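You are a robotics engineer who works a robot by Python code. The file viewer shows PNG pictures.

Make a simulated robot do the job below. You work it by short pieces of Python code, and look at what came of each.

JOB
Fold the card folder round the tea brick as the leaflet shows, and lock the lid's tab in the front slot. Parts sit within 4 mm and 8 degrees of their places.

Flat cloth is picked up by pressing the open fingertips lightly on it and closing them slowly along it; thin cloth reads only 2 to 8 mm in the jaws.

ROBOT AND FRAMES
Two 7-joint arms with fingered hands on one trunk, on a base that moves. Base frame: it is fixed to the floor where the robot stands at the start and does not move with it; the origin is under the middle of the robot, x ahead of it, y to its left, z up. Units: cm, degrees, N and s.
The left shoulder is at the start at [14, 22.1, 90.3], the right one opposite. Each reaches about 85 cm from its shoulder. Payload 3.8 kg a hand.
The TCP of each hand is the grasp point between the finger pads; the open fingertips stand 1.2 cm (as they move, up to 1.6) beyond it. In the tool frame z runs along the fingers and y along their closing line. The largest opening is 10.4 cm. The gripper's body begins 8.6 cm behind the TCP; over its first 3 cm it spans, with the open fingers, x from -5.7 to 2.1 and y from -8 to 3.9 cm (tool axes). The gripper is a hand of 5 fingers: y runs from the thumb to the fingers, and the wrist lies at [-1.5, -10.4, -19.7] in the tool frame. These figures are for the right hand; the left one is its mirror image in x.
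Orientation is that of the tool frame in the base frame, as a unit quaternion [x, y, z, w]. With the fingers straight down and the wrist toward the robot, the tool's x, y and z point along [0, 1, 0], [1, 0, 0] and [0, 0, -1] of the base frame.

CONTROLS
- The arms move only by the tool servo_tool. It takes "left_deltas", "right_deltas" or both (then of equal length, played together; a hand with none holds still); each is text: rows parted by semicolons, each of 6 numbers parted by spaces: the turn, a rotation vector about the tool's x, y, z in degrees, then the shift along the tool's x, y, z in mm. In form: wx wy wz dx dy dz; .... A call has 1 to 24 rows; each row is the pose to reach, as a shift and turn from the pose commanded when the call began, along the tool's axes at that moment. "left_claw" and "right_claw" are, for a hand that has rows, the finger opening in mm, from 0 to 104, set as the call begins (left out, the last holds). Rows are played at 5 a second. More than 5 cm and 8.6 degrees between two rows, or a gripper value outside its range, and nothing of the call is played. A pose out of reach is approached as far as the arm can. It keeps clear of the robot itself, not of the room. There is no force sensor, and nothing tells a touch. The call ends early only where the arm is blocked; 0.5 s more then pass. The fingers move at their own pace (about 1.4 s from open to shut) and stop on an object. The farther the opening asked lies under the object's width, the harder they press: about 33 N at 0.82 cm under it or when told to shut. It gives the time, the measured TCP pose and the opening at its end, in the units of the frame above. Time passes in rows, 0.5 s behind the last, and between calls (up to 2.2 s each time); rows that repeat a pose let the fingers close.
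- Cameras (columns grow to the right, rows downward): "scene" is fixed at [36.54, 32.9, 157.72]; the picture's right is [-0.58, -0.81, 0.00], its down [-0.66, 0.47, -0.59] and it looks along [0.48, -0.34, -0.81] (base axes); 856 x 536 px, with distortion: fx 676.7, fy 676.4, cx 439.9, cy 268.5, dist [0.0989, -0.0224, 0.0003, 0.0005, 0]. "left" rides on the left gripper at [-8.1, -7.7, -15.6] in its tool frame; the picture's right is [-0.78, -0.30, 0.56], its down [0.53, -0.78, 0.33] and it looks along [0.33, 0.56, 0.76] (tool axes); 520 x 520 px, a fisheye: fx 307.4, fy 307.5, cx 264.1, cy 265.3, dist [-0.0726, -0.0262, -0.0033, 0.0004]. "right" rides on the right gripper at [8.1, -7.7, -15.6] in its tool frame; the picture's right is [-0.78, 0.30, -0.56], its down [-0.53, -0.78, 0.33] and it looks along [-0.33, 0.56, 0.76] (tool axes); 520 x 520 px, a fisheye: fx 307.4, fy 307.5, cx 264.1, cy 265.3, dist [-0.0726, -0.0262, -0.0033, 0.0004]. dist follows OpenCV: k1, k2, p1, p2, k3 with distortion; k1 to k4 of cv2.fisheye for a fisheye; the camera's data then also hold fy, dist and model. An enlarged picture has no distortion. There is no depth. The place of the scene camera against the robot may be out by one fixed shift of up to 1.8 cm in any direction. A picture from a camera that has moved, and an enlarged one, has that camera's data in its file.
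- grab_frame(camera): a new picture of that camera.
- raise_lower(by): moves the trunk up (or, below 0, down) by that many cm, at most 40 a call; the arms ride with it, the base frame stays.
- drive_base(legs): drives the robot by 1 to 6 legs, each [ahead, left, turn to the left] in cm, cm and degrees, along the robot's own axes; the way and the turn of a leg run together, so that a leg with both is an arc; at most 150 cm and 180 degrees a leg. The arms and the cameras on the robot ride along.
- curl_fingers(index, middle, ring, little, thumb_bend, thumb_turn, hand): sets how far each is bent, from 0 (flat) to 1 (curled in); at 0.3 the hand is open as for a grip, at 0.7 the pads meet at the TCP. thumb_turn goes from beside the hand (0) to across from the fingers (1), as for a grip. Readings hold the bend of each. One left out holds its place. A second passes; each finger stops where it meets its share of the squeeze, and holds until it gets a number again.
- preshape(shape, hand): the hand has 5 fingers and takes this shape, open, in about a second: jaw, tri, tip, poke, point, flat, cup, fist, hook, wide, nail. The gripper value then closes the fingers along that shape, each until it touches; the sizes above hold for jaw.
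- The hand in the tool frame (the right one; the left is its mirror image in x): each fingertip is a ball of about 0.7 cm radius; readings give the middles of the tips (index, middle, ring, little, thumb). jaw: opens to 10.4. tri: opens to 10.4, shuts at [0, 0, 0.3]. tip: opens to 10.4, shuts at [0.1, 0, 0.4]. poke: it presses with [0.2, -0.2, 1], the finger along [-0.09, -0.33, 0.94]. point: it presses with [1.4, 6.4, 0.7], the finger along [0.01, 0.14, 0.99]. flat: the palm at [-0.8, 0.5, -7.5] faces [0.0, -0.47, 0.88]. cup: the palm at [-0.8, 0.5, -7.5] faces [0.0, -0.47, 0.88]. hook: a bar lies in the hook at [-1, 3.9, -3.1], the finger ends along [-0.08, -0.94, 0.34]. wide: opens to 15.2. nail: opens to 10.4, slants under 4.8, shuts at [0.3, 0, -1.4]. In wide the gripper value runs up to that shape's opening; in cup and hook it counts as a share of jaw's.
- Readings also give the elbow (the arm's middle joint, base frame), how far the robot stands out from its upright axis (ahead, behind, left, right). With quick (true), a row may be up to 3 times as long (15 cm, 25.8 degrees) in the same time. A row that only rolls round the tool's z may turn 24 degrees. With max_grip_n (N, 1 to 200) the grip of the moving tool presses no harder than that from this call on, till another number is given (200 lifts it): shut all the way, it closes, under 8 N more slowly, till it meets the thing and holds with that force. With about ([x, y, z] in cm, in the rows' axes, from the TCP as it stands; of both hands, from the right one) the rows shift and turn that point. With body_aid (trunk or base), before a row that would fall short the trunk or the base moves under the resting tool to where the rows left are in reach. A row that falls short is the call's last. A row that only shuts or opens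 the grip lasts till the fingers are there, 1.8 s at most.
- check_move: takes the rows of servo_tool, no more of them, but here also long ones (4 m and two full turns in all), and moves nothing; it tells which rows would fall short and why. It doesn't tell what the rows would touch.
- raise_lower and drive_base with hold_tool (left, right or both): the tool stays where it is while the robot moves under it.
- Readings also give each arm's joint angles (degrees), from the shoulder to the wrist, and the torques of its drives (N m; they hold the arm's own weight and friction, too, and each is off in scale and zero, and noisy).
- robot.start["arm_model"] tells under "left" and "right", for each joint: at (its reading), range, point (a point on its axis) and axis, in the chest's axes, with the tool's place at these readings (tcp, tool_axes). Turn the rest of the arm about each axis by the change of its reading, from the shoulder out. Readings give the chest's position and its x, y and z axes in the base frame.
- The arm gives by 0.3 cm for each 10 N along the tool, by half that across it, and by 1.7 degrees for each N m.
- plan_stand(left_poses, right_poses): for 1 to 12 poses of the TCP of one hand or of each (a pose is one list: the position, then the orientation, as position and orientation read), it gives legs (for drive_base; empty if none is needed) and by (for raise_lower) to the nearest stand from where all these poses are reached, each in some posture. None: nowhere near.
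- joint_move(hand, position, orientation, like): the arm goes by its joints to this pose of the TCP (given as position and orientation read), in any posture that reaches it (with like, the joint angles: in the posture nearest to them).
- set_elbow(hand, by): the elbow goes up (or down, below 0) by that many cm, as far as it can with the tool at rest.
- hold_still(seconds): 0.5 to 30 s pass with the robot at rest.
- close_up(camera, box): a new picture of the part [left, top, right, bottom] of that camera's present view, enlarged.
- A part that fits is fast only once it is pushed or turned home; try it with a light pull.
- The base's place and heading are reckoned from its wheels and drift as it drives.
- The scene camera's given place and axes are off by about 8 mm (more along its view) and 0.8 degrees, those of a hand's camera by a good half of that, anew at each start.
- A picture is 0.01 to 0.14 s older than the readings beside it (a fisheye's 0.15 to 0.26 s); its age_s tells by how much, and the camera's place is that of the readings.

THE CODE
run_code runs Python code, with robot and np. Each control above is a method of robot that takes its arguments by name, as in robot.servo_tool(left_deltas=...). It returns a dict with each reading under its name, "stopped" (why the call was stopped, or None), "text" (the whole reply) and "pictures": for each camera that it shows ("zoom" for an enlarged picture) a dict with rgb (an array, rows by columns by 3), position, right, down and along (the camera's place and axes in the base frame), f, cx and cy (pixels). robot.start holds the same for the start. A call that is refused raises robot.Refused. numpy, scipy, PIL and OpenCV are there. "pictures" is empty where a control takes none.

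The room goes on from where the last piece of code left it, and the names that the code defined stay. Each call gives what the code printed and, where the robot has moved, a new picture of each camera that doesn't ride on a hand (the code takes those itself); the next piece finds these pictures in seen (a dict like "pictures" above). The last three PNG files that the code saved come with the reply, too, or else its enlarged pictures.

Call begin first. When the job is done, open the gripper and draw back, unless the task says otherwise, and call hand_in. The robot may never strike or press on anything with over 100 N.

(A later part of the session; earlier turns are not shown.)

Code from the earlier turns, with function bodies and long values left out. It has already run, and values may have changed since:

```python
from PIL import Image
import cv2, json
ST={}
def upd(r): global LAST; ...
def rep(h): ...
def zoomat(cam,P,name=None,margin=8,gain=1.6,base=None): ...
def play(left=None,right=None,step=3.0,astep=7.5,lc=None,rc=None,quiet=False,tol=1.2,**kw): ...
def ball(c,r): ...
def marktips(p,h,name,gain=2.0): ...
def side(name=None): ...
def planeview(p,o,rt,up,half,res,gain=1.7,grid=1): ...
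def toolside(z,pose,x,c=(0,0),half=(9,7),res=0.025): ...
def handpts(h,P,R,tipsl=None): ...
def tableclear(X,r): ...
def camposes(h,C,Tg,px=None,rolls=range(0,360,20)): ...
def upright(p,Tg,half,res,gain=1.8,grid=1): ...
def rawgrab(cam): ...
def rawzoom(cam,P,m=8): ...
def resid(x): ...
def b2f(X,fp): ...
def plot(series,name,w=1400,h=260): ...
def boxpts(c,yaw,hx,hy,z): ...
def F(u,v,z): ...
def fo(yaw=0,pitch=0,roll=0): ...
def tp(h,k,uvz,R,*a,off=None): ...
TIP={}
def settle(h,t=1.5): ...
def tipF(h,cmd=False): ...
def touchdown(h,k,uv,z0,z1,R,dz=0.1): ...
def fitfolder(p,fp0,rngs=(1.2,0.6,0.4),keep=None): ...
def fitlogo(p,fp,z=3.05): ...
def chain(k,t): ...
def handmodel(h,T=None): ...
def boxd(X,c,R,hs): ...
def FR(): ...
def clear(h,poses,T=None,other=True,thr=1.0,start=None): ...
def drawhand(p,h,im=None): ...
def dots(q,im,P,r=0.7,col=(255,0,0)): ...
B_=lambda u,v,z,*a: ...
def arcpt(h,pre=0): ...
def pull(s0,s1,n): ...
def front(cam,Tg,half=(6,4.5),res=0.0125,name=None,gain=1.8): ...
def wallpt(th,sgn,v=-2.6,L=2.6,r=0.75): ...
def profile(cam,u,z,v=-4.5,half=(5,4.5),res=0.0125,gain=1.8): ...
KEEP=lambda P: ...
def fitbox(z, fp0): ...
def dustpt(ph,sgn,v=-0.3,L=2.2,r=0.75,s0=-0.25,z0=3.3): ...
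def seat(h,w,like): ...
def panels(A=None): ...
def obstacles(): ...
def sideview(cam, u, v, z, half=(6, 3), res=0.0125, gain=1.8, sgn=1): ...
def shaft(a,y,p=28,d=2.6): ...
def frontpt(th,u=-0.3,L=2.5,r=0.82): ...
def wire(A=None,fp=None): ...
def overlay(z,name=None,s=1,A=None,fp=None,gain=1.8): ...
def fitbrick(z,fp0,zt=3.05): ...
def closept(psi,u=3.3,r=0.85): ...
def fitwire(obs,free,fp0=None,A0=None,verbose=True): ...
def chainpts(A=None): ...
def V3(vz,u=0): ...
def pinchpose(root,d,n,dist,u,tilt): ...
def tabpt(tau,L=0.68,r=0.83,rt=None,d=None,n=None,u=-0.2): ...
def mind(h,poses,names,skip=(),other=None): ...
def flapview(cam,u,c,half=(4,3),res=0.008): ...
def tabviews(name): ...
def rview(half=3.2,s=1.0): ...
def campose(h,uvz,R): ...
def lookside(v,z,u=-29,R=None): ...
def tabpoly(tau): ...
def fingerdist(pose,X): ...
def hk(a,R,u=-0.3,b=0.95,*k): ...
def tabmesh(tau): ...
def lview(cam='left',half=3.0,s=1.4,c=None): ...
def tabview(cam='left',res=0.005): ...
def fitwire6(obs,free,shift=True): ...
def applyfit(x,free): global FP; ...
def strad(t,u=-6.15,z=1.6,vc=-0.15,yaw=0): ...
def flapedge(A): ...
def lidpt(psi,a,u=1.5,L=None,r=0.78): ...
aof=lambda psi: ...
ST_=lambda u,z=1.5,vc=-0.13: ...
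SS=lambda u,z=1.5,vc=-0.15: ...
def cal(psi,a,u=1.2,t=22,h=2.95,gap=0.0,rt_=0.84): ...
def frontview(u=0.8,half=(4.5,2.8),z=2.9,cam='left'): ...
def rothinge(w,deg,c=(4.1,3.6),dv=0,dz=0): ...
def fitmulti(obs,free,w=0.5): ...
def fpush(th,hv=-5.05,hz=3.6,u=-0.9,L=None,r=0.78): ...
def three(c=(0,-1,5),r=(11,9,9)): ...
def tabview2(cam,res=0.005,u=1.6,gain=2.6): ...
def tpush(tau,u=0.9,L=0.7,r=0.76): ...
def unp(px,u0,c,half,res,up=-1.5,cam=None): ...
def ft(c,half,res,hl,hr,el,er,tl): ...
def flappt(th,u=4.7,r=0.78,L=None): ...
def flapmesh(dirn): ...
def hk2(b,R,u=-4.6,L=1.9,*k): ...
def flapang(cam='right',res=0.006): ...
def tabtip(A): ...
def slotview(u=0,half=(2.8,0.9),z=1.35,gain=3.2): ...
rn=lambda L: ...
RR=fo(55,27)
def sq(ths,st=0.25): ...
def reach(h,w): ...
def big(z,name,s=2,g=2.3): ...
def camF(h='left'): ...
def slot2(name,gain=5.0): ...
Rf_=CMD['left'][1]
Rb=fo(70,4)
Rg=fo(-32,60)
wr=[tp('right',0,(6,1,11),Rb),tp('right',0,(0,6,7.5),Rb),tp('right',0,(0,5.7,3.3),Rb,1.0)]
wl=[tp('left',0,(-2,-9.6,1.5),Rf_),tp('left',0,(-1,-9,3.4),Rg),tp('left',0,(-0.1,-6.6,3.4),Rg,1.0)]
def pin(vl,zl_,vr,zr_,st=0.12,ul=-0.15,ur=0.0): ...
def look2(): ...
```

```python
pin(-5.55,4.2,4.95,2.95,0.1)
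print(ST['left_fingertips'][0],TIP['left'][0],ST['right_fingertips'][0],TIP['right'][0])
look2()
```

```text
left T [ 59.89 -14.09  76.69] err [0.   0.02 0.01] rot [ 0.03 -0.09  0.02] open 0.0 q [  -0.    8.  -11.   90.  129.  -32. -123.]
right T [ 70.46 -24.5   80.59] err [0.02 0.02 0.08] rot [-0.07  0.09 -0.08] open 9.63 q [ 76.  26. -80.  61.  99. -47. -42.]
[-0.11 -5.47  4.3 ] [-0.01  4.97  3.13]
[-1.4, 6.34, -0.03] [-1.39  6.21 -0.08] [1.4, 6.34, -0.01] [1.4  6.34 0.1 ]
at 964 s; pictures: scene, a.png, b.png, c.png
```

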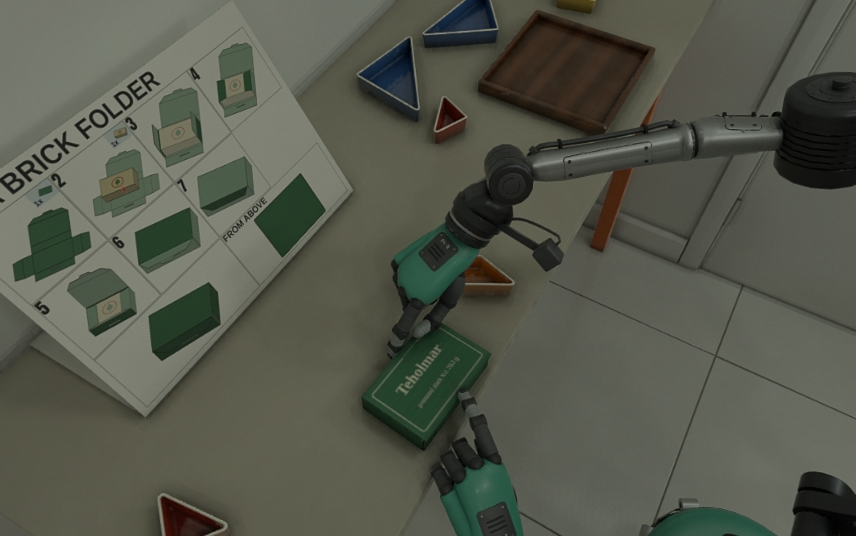

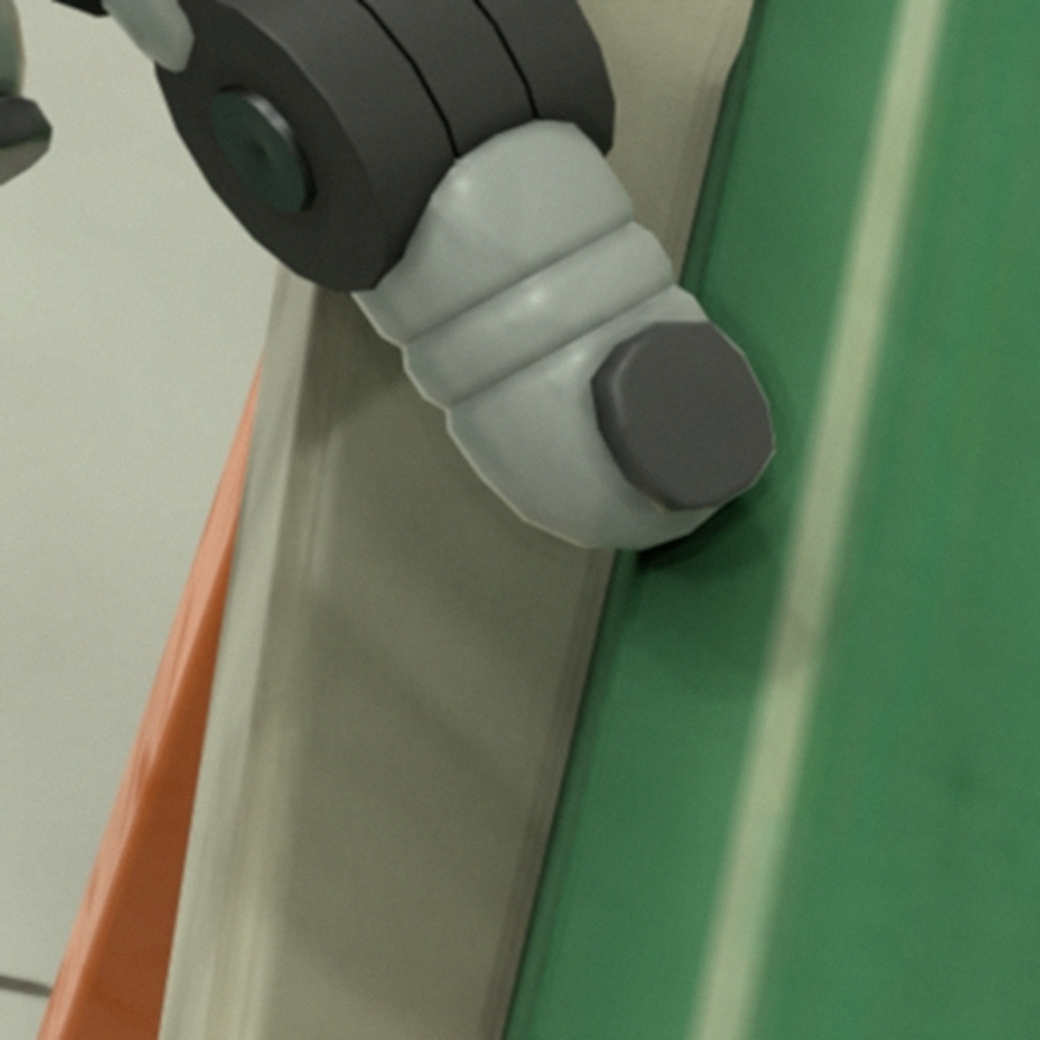

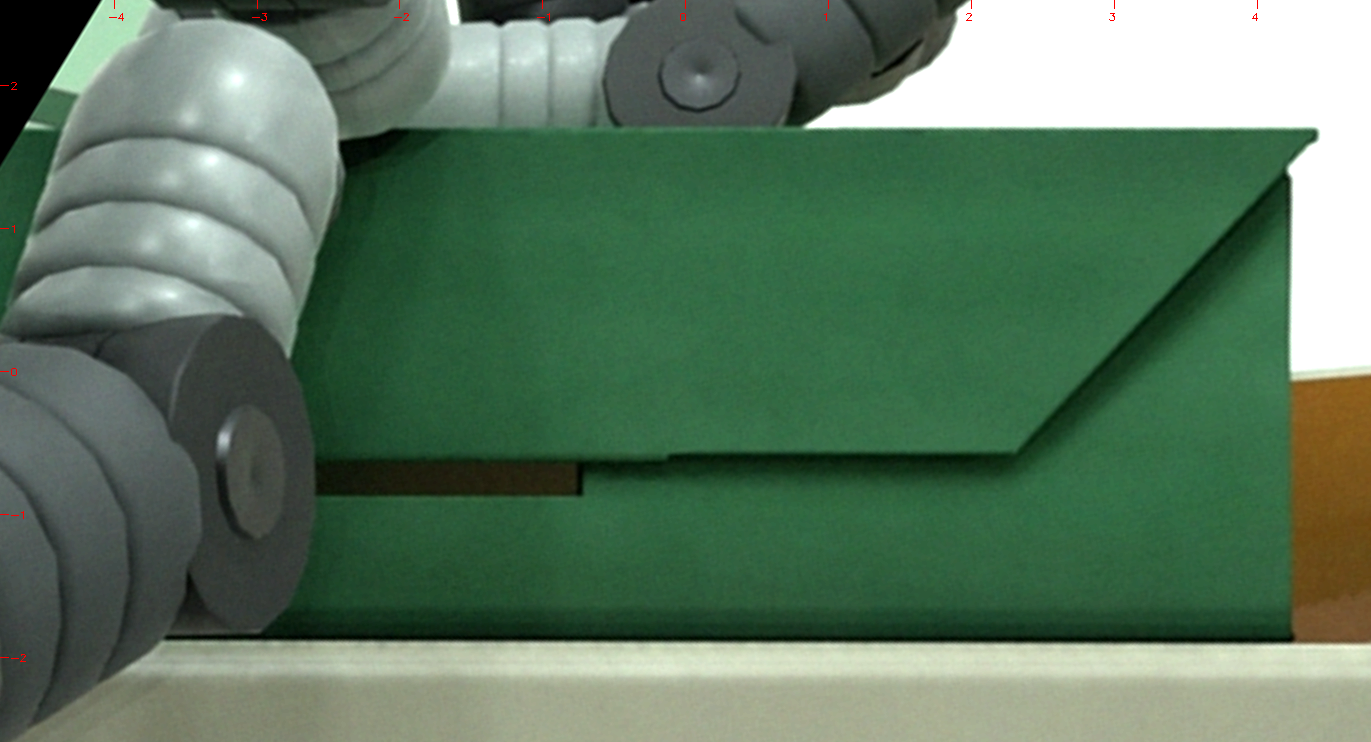

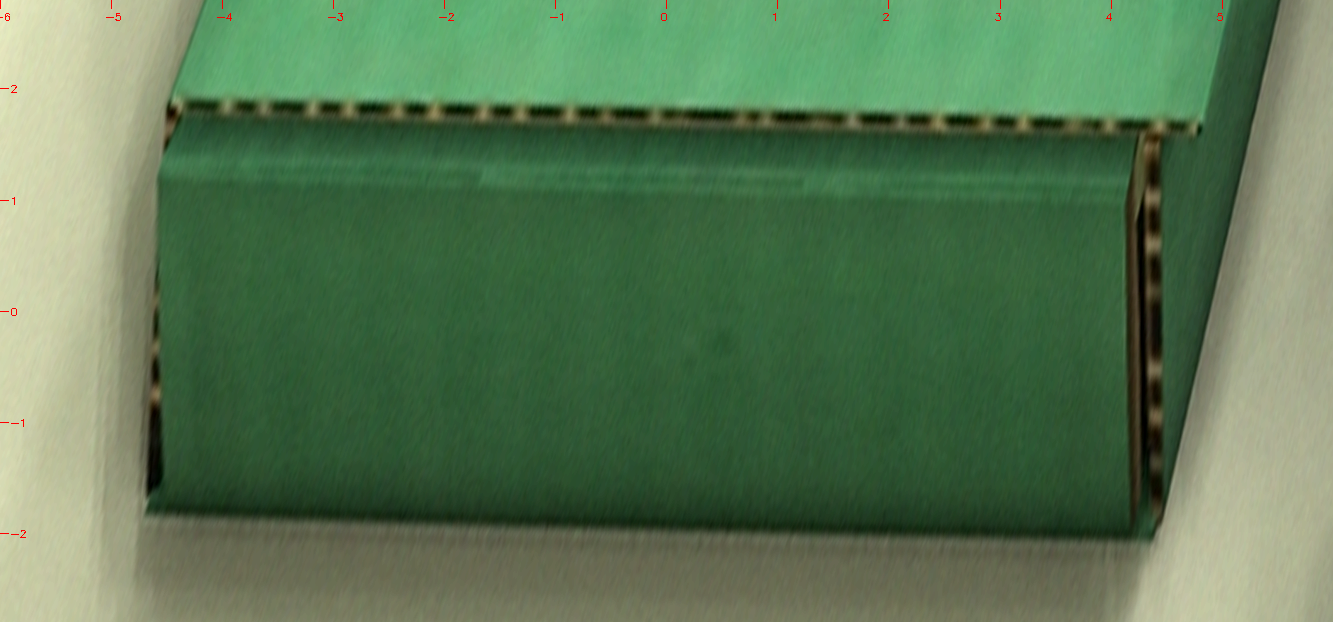

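```python
play(left=[tp('left',0,(-0.15,-6.6,4.5),Rg,0.4),tp('left',0,(-2,-9.4,3.5),Rg),tp('left',0,(-4.5,-9.5,-2.0),Rf_)],right=[tp('right',0,(0,5.8,3.1),Rb,0.4),tp('right',0,(0,6,7.5),Rb),tp('right',0,(6,1,11),Rb),tp('right',0,(14,-5,12),RR)])
upd(robot.hold_still(seconds=0.6))
def tabm(name='a.png'):
    im=profile('left',0,1.3,v=-4.8,half=(2.6,0.5),res=0.004,gain=5.0).astype(float)
    c=camF(); tb=(1.3-c[2])/(-4.8-c[1]); x=slice(int((2.6-0.2)/0.004),int((2.6+0.7)/0.004))
    g=im[:,x,1].mean(1); r=im[:,x,0].mean(1); d=np.gradient(g); y=np.arange(len(g))
    def peak(d,a,b):
        k=a+np.argmax(d[a:b]); w=np.clip(d[k-4:k+5],0,None); return (w*y[k-4:k+5]).sum()/w.sum()
    ys=peak(d,60,235); gr=cv2.GaussianBlur((g-r)[:,None],(1,7),0)[:,0]; yt=peak(-np.gradient(gr),int(ys)-52,int(ys)-10)
    x2=slice(int((2.6-2.58)/0.004),int((2.6-2.45)/0.004)); g2=im[:,x2,1].mean(1); x3=slice(int((2.6+2.5)/0.004),None); g3=im[:,x3,1].mean(1)
    yf=(peak(-np.gradient(g2),int(ys)-110,int(ys)-60)+peak(-np.gradient(g3),int(ys)-110,int(ys)-60))/2
    ht=(ys-yt)*0.004+tb*0.73; hf=(ys-yf)*0.004-tb*0.14
    print('tanb %.3f tip height %.3f flap bottom %.3f alpha %.1f'%(tb,ht,hf,np.degrees(np.arctan2(ht-(hf-0.06),0.8))))
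    Image.fromarray(cv2.resize(im.astype(np.uint8),None,fx=1,fy=3,interpolation=cv2.INTER_CUBIC)).save(name)
tabm()
z=zoomat('scene',ball(F(0,0,2),11)); big(z,'b.png',1.6,2.1); zs=z
zr=zoomat('right',ball(F(0,0,2),9)); big(zr,'c.png',2,2.1)
```

```text
left T [56.79 -9.85 70.17] err [-0.06 -0.09 -0.02] rot [-0.03 -0.03 -0.06] open 0.0 q [   0.    5.   -1.   71.  137.  -54. -137.]
right T [ 58.05 -36.57  87.11] err [ 0.04 -0.14 -0.  ] rot [ 0.04 -0.15 -0.1 ] open 9.63 q [ 58.  75. -73. 115. 108. -14. -39.]
tanb 0.387 tip height 0.429 flap bottom 0.289 alpha 14.1
at 967 s; pictures: scene, a.png, b.png, c.png
```

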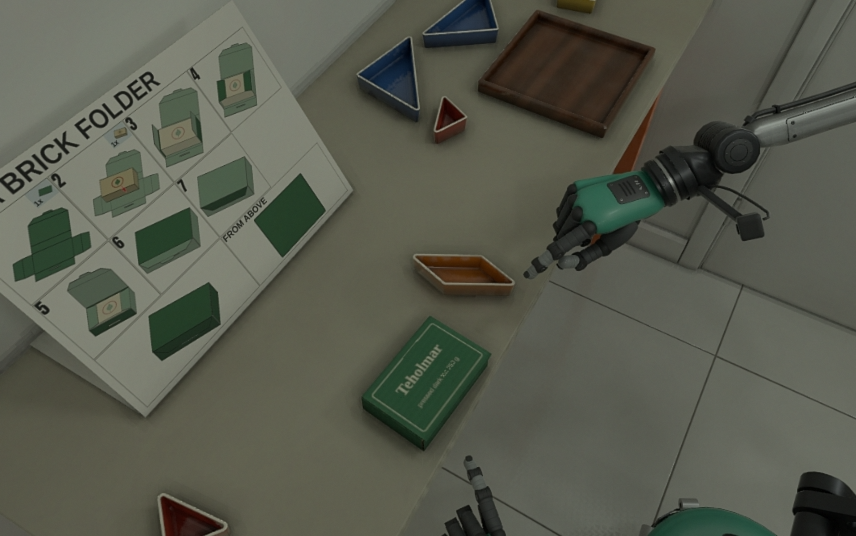

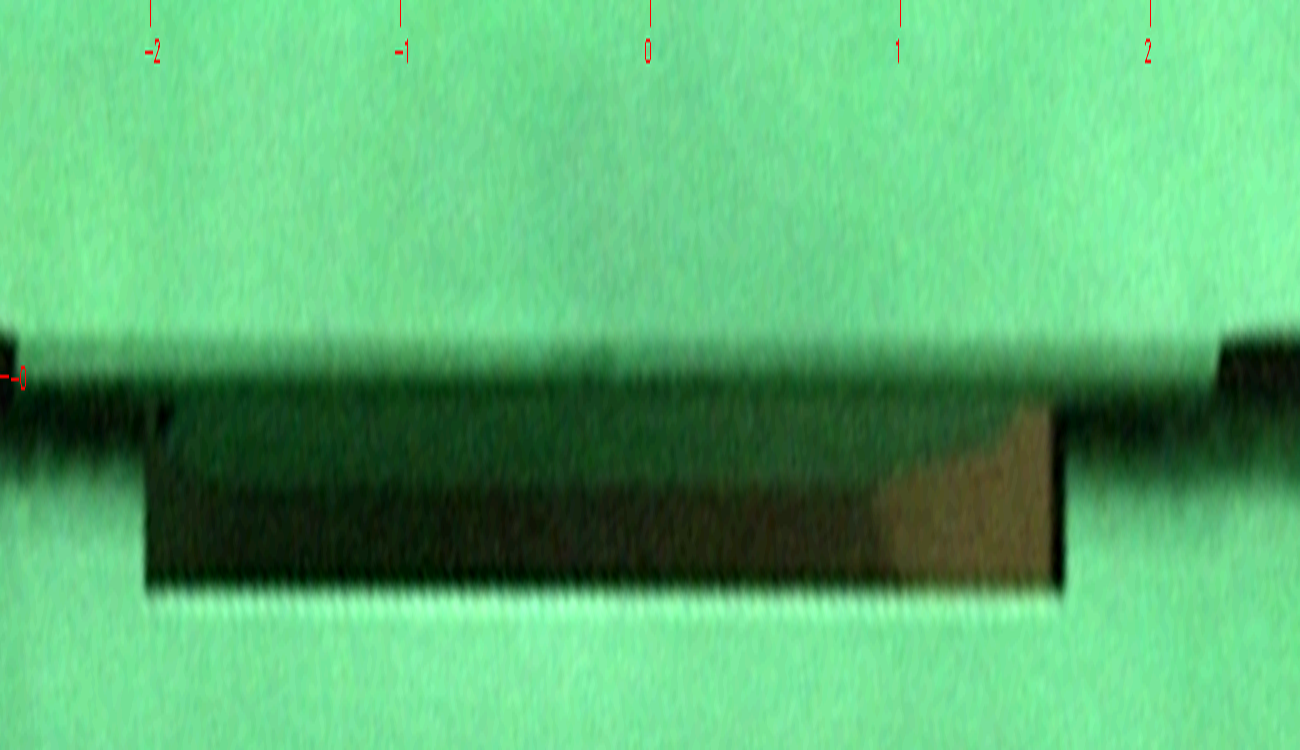

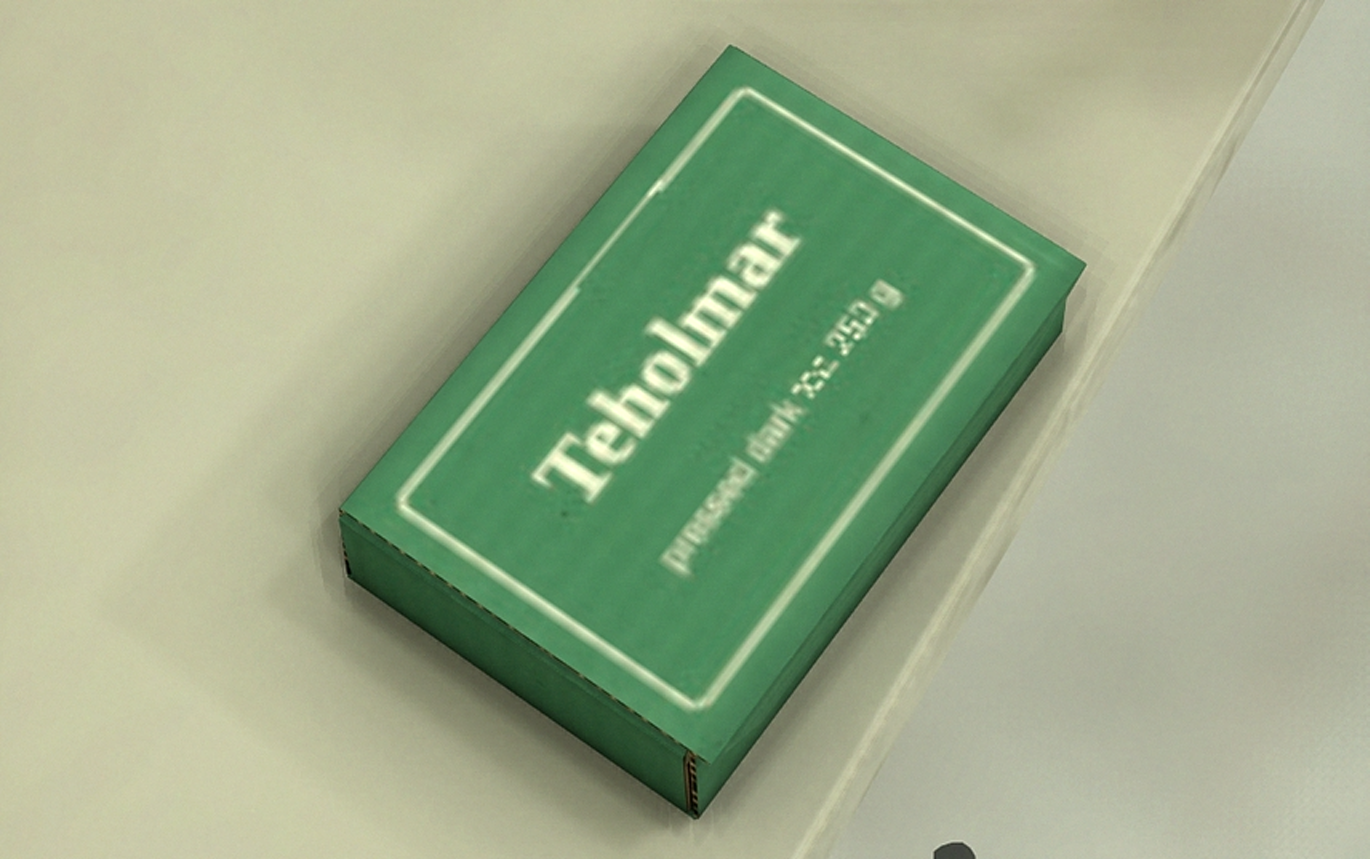

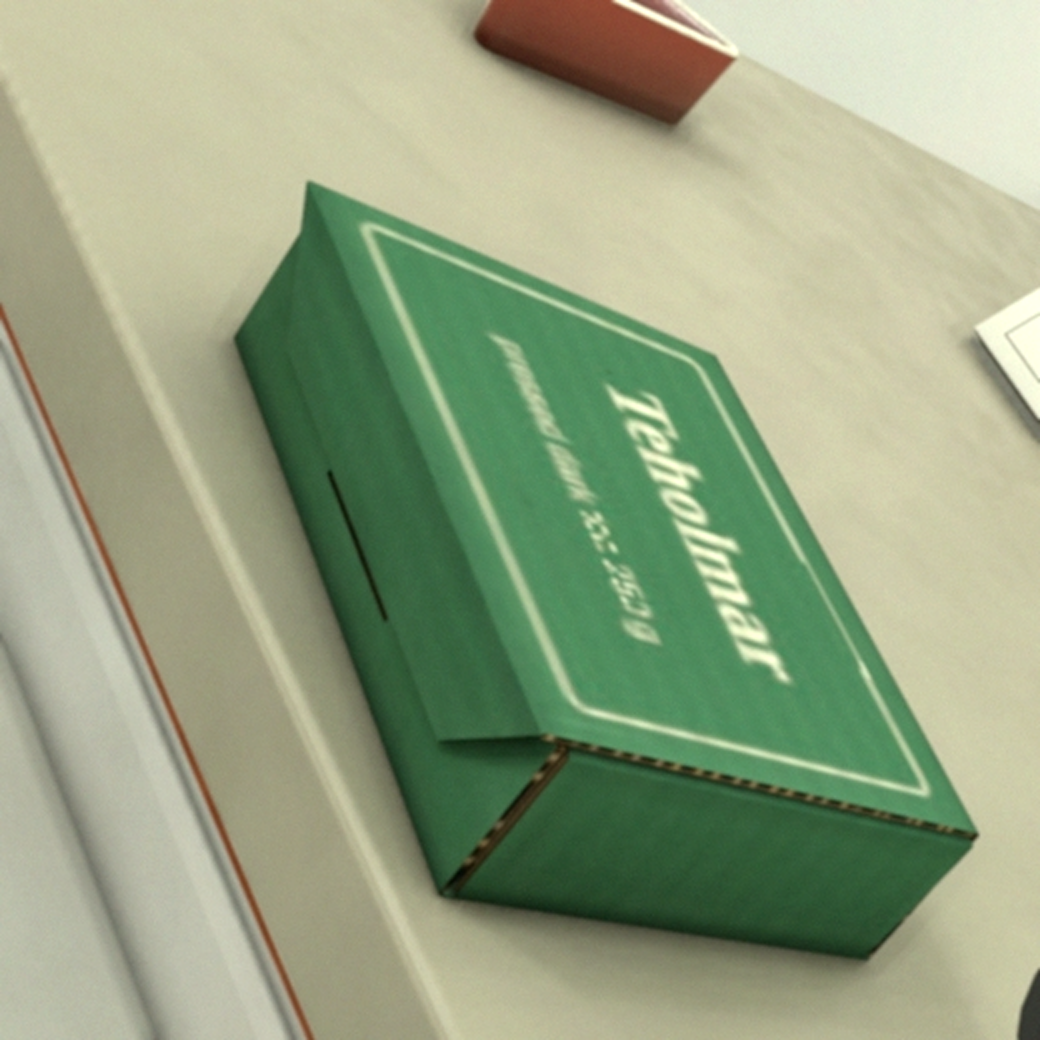

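```python
Ls=[(('lid',0),(339,510)),(('lid',1),(709,762)),(('lid',2),(1086,264)),(('lid',3),(731,45)),(('front',0),(697,819)),(('wL',3),(349,578))]
Lr=[(('lid',1),(309,182)),(('lid',2),(543,737)),(('flap',2),(438,741)),(('front',0),(235,339)),(('front',3),(443,894)),(('lid',0),(717,355)),(('lid',3),(978,835)),(('wR',3),(867,957))]
fp,A=fitmulti([(zs,1.6,Ls),(zr,2,Lr)],['back','lid','flap']); FP=fp.copy()
Rp=fo(55,12)
wr=[tp('right',0,(4,-4,9),Rp),tp('right',0,(1,-4.1,5.2),Rp,1.5),tp('right',0,(1,-4.1,4.1),Rp,0.2)]
clear('right',wr,thr=1.2)
play(right=wr[:2]); print(tipF('right')[0]); tabm('a.png')
```

```text
dF [-0.03  0.13] dyaw -0.5 {'back': 93.6, 'lid': 86.4, 'flap': 94.6} cams [ 0.08  0.   -0.01 -0.08 -0.   -0.08] res [0.02 0.06 0.03 0.01 0.07 0.09 0.02 0.01 0.01 0.05 0.04 0.04 0.02 0.08]
right clearance {('lid', 'i3T'): -0.17, ('front', 'i3T'): 0.25, ('lid', 'i3'): 0.26, ('flap', 'i3T'): 0.35, ('brick', 'i3T'): 0.53, ('front', 'i3'): 0.65, ('flap', 'i3'): 0.64, ('brick', 'i3'): 0.95}
right T [ 59.89 -23.96  81.95] err [-0.02 -0.04  0.07] rot [-0.09 -0.05 -0.03] open 9.63 q [ 69.  48. -83. 105.  56. -33.  16.]
[ 1.2  -4.14  5.37]
tanb 0.384 tip height 0.427 flap bottom 0.293 alpha 13.6
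at 969 s; pictures: scene, a.png
```

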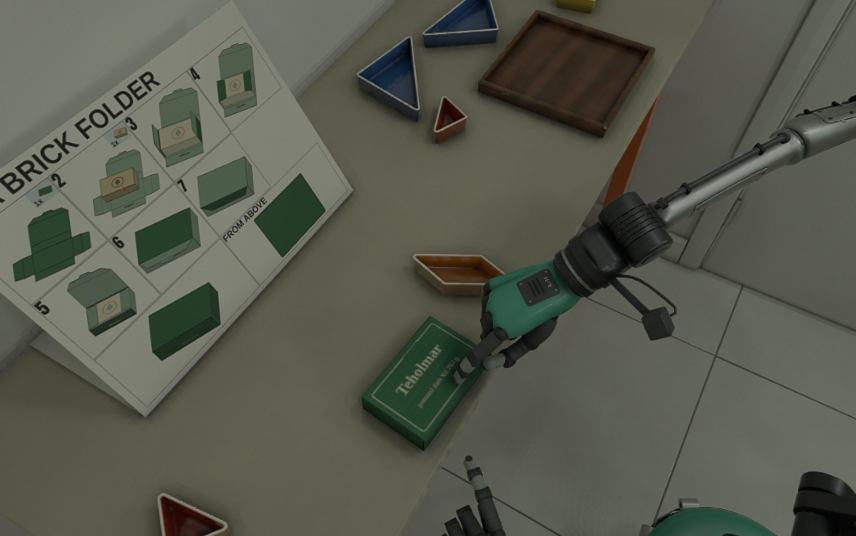

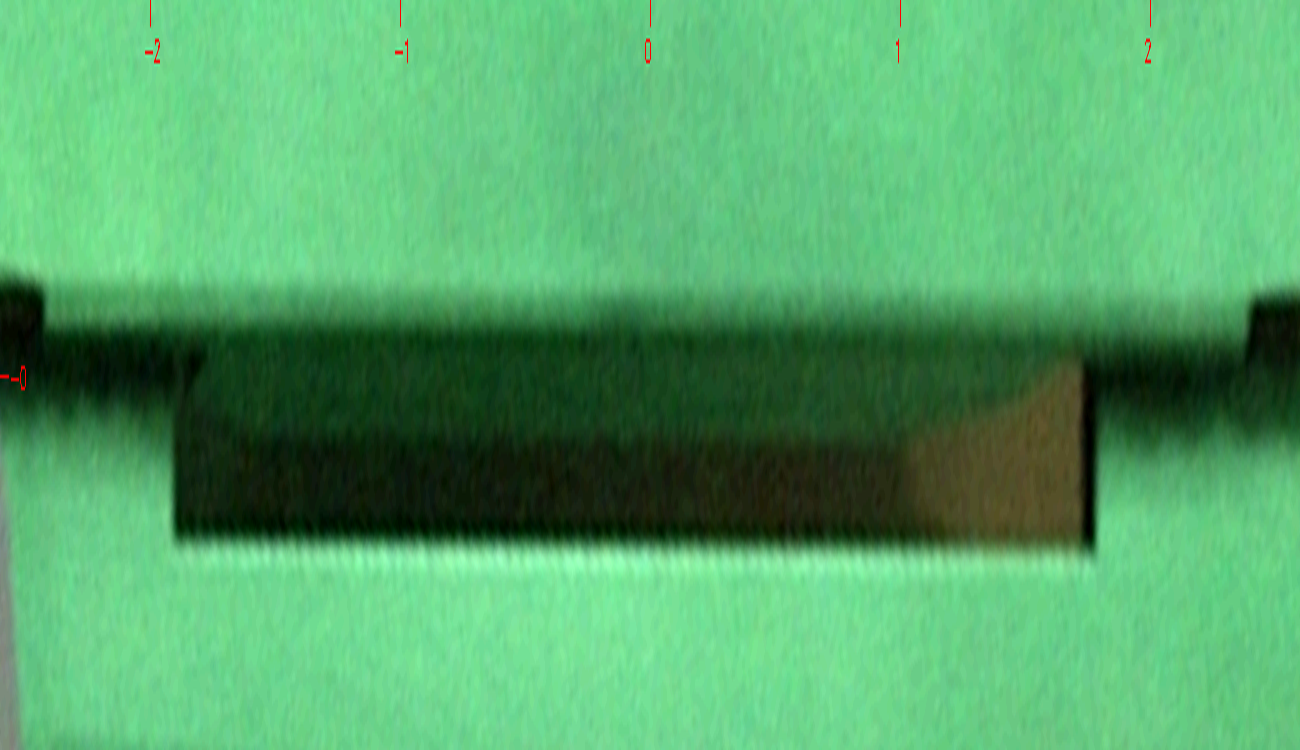

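```python
def corner(name): Image.fromarray(sideview('right',6.79,-4.4,3.0,half=(1.3,1.0),res=0.0025,sgn=1,gain=2.6)).save(name)
corner('b.png')
for zc in (4.4,4.2,4.05,3.9):
    play(right=[tp('right',0,(1,-4.1,zc),Rp,0.15)],quiet=True); rep('right'); print(zc,tipF('right')[0]); tabm('a.png')
corner('c.png')
```

```text
right T [ 59.95 -23.84  81.07] err [ 0.05  0.08 -0.01] rot [-0.03  0.05 -0.01] open 9.63 q [ 68.  47. -83. 104.  55. -32.  16.]
4.4 [ 1.07 -4.08  4.49]
tanb 0.384 tip height 0.421 flap bottom 0.291 alpha 13.4
right T [ 59.86 -23.97  80.91] err [-0.04 -0.05  0.03] rot [ 0.07 -0.01 -0.01] open 9.63 q [ 68.  47. -83. 104.  55. -32.  16.]
4.2 [ 1.22 -4.16  4.34]
tanb 0.383 tip height 0.424 flap bottom 0.293 alpha 13.4
right T [ 59.96 -23.93  80.82] err [ 0.06 -0.01  0.09] rot [ 0.06 -0.02  0.1 ] open 9.63 q [ 68.  47. -83. 104.  55. -32.  16.]
4.05 [ 1.05 -4.1   4.24]
tanb 0.383 tip height 0.397 flap bottom 0.267 alpha 13.3
right T [ 59.93 -23.85  80.62] err [0.03 0.07 0.04] rot [ 0.2  -0.23 -0.02] open 0.0 q [ 68.  47. -83. 104.  54. -32.  16.]
3.9 [ 0.98 -4.13  4.06]
tanb 0.382 tip height 0.355 flap bottom 0.215 alpha 14.0
at 973 s; pictures: scene, b.png, a.png, c.png
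```

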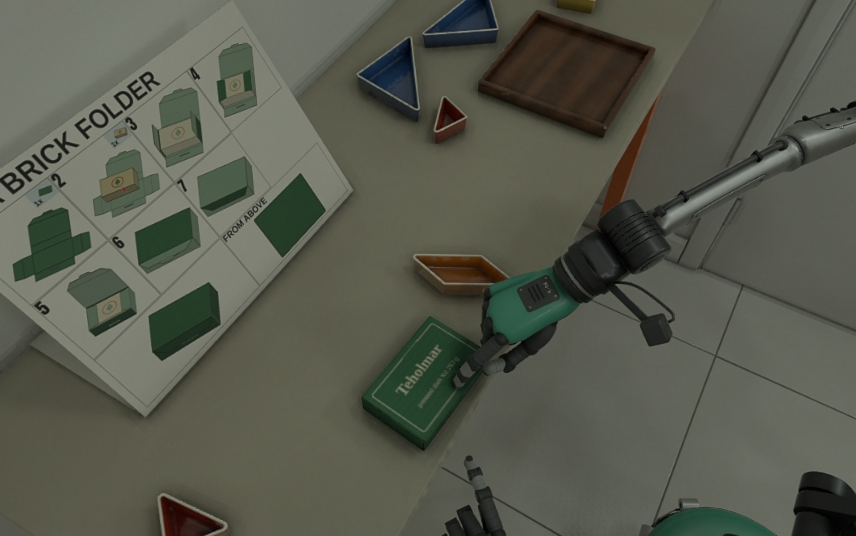

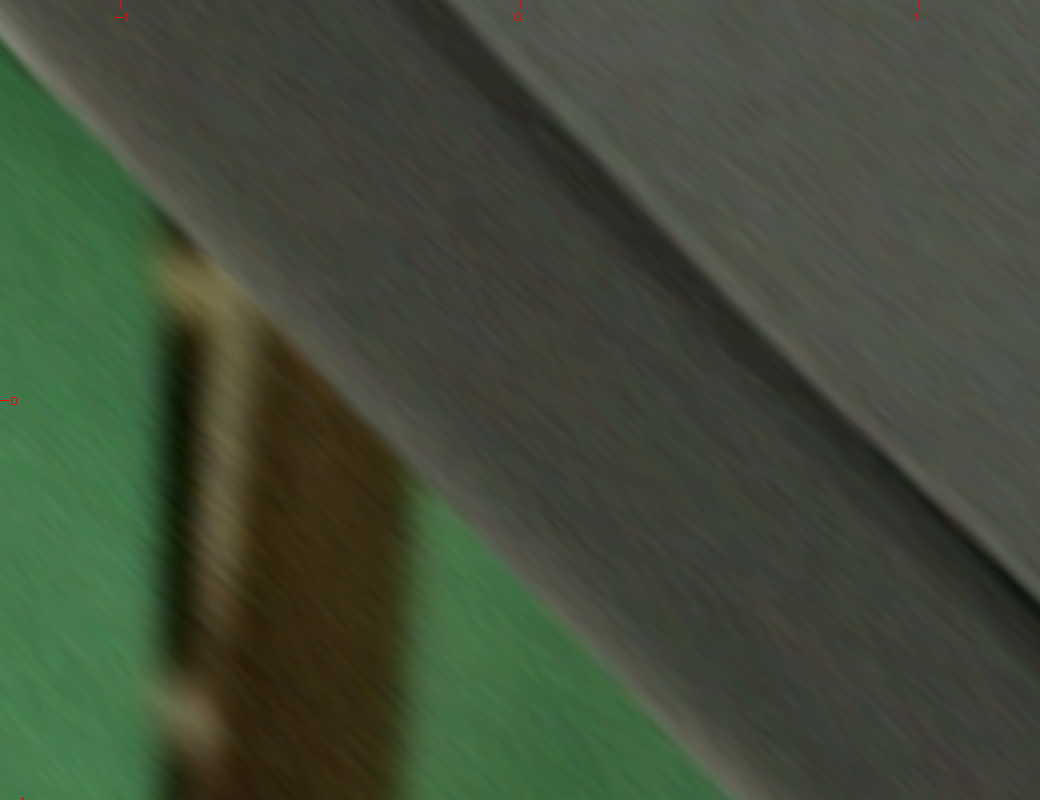

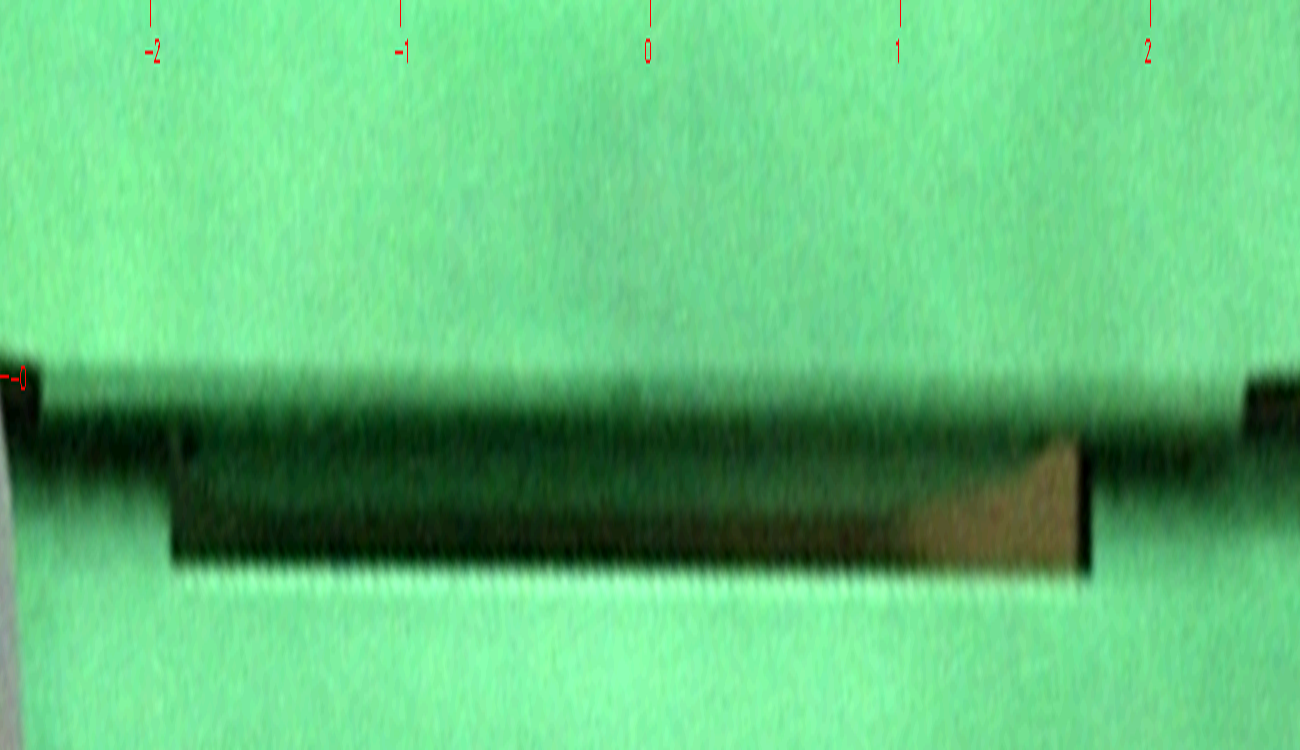

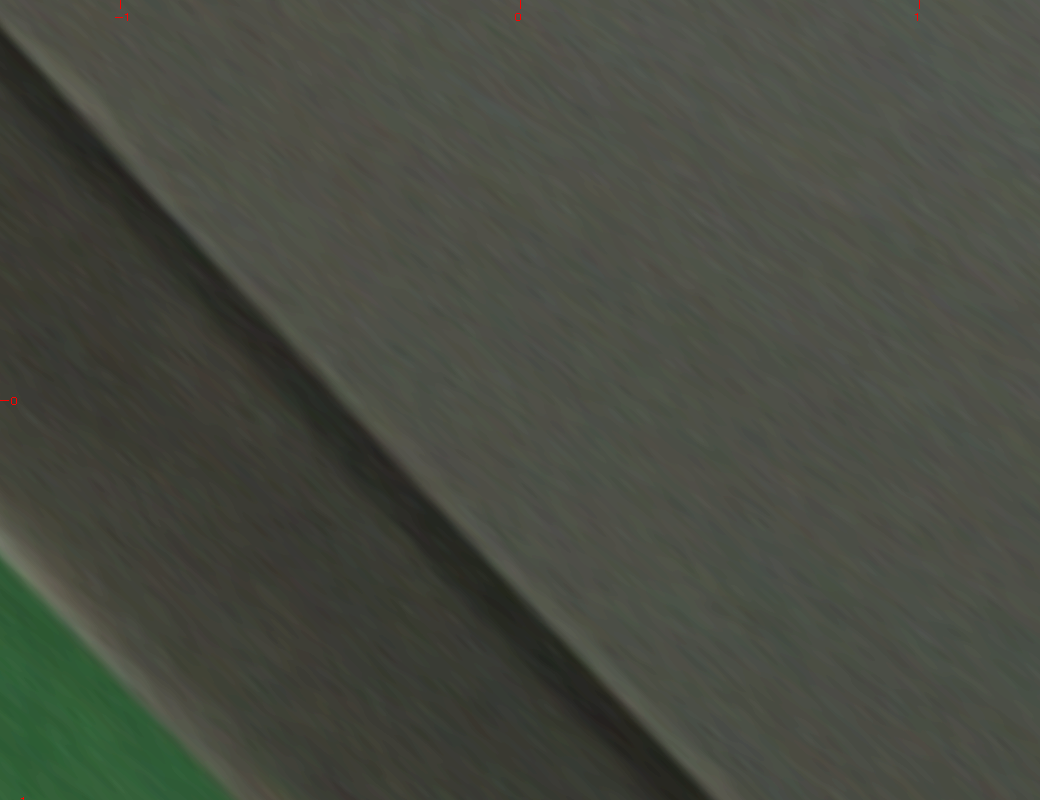

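```python
def scs(name): Image.fromarray(sideview('scene',-6.79,-0.2,1.8,half=(5.6,2.8),res=0.008,sgn=-1,gain=2.6)).save(name)
scs('b.png')
for zc in (4.05,4.2,4.8):
    play(right=[tp('right',0,(1,-4.1,zc),Rp,0.15)],quiet=True); print(zc,tipF('right')[0]); tabm('a.png')
scs('c.png')
```

```text
4.05 [ 1.11 -4.22  4.25]
tanb 0.383 tip height 0.491 flap bottom 0.217 alpha 22.6
4.2 [ 1.16 -4.22  4.35]
tanb 0.383 tip height 0.485 flap bottom 0.215 alpha 22.5
4.8 [ 1.2  -4.11  4.83]
tanb 0.383 tip height 0.407 flap bottom 0.272 alpha 13.7
at 975 s; pictures: scene, b.png, a.png, c.png
```

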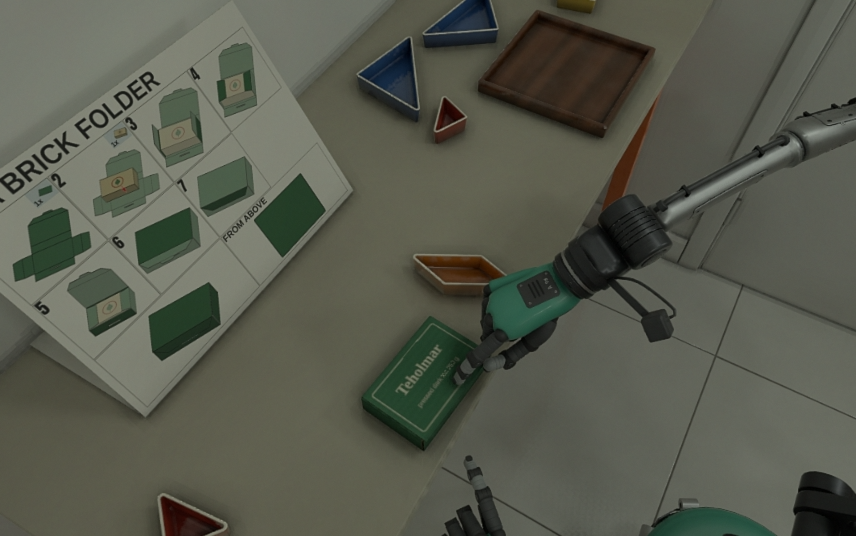

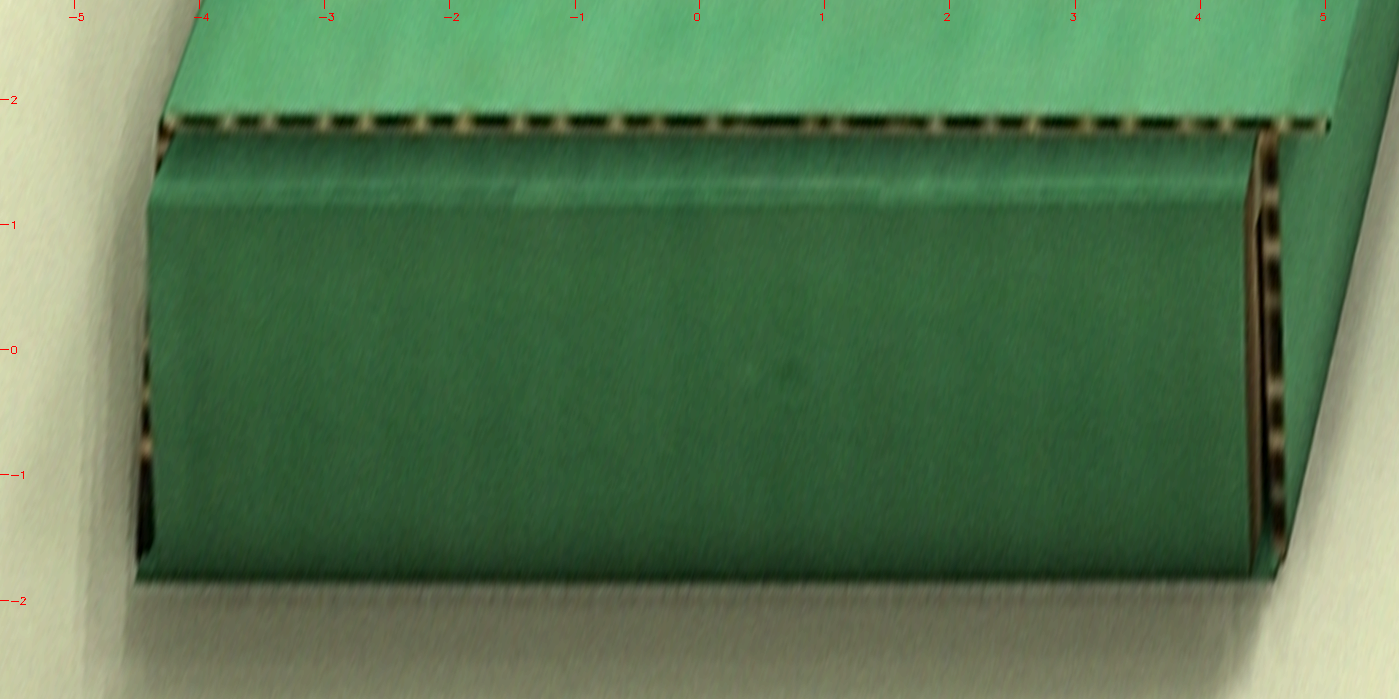

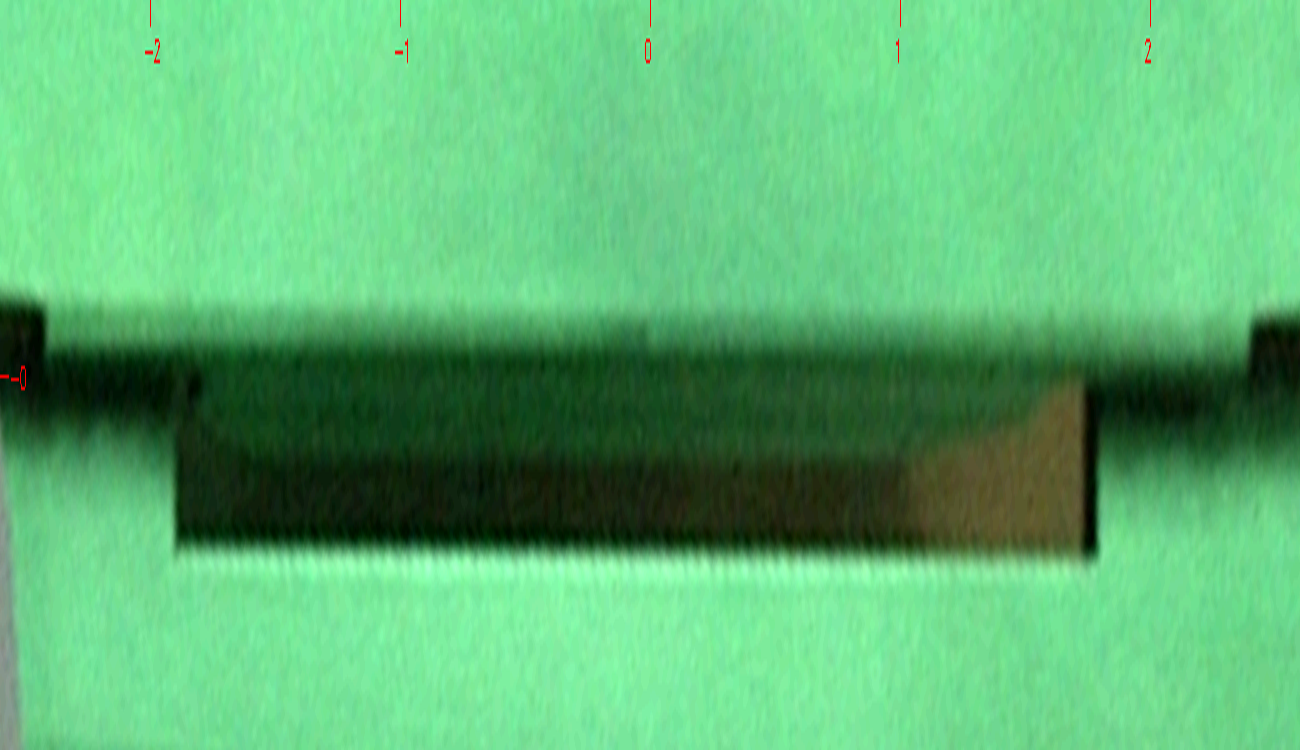

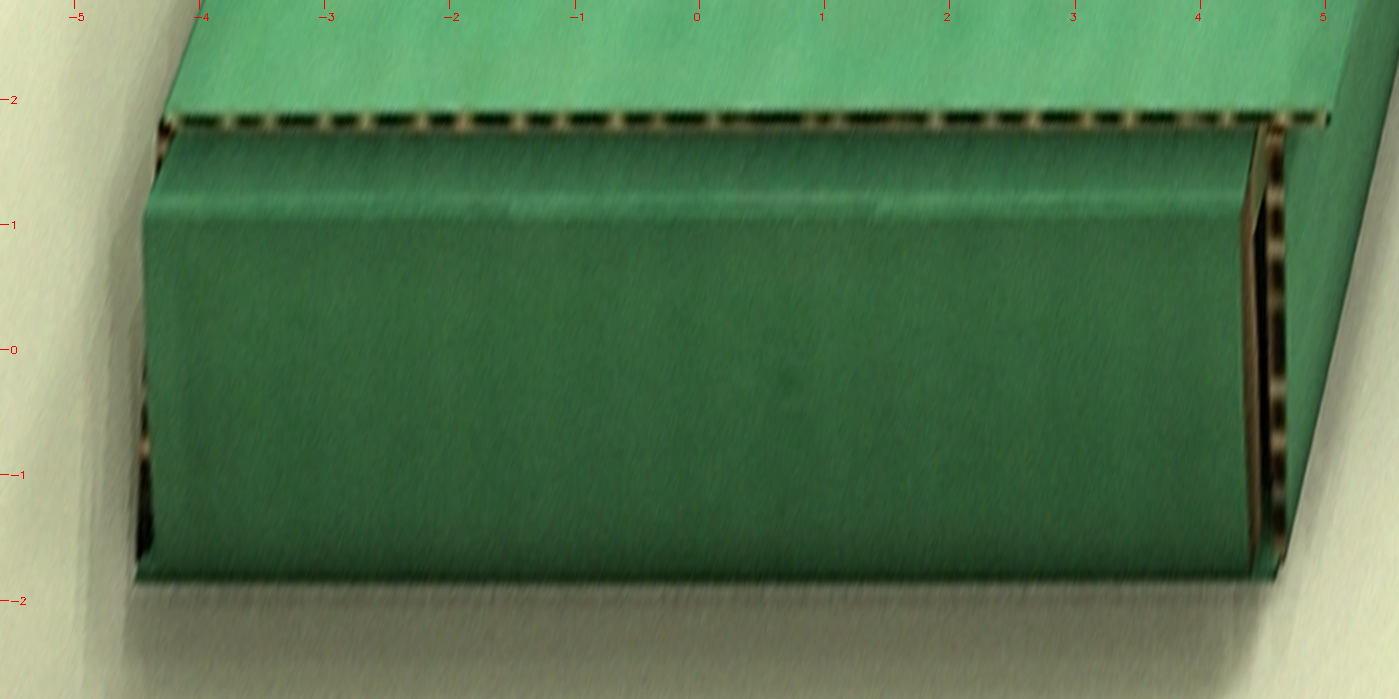

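```python
play(right=[tp('right',0,(4,-4,9),Rp),tp('right',0,(14,-5,12),RR)],quiet=True)
tabm('a.png'); scs('b.png')
upd(robot.hold_still(seconds=20))
tabm('a.png'); scs('c.png')
```

```text
tanb 0.384 tip height 0.402 flap bottom 0.270 alpha 13.5
tanb 0.383 tip height 0.408 flap bottom 0.273 alpha 13.7
at 997 s; pictures: scene, b.png, a.png, c.png
```

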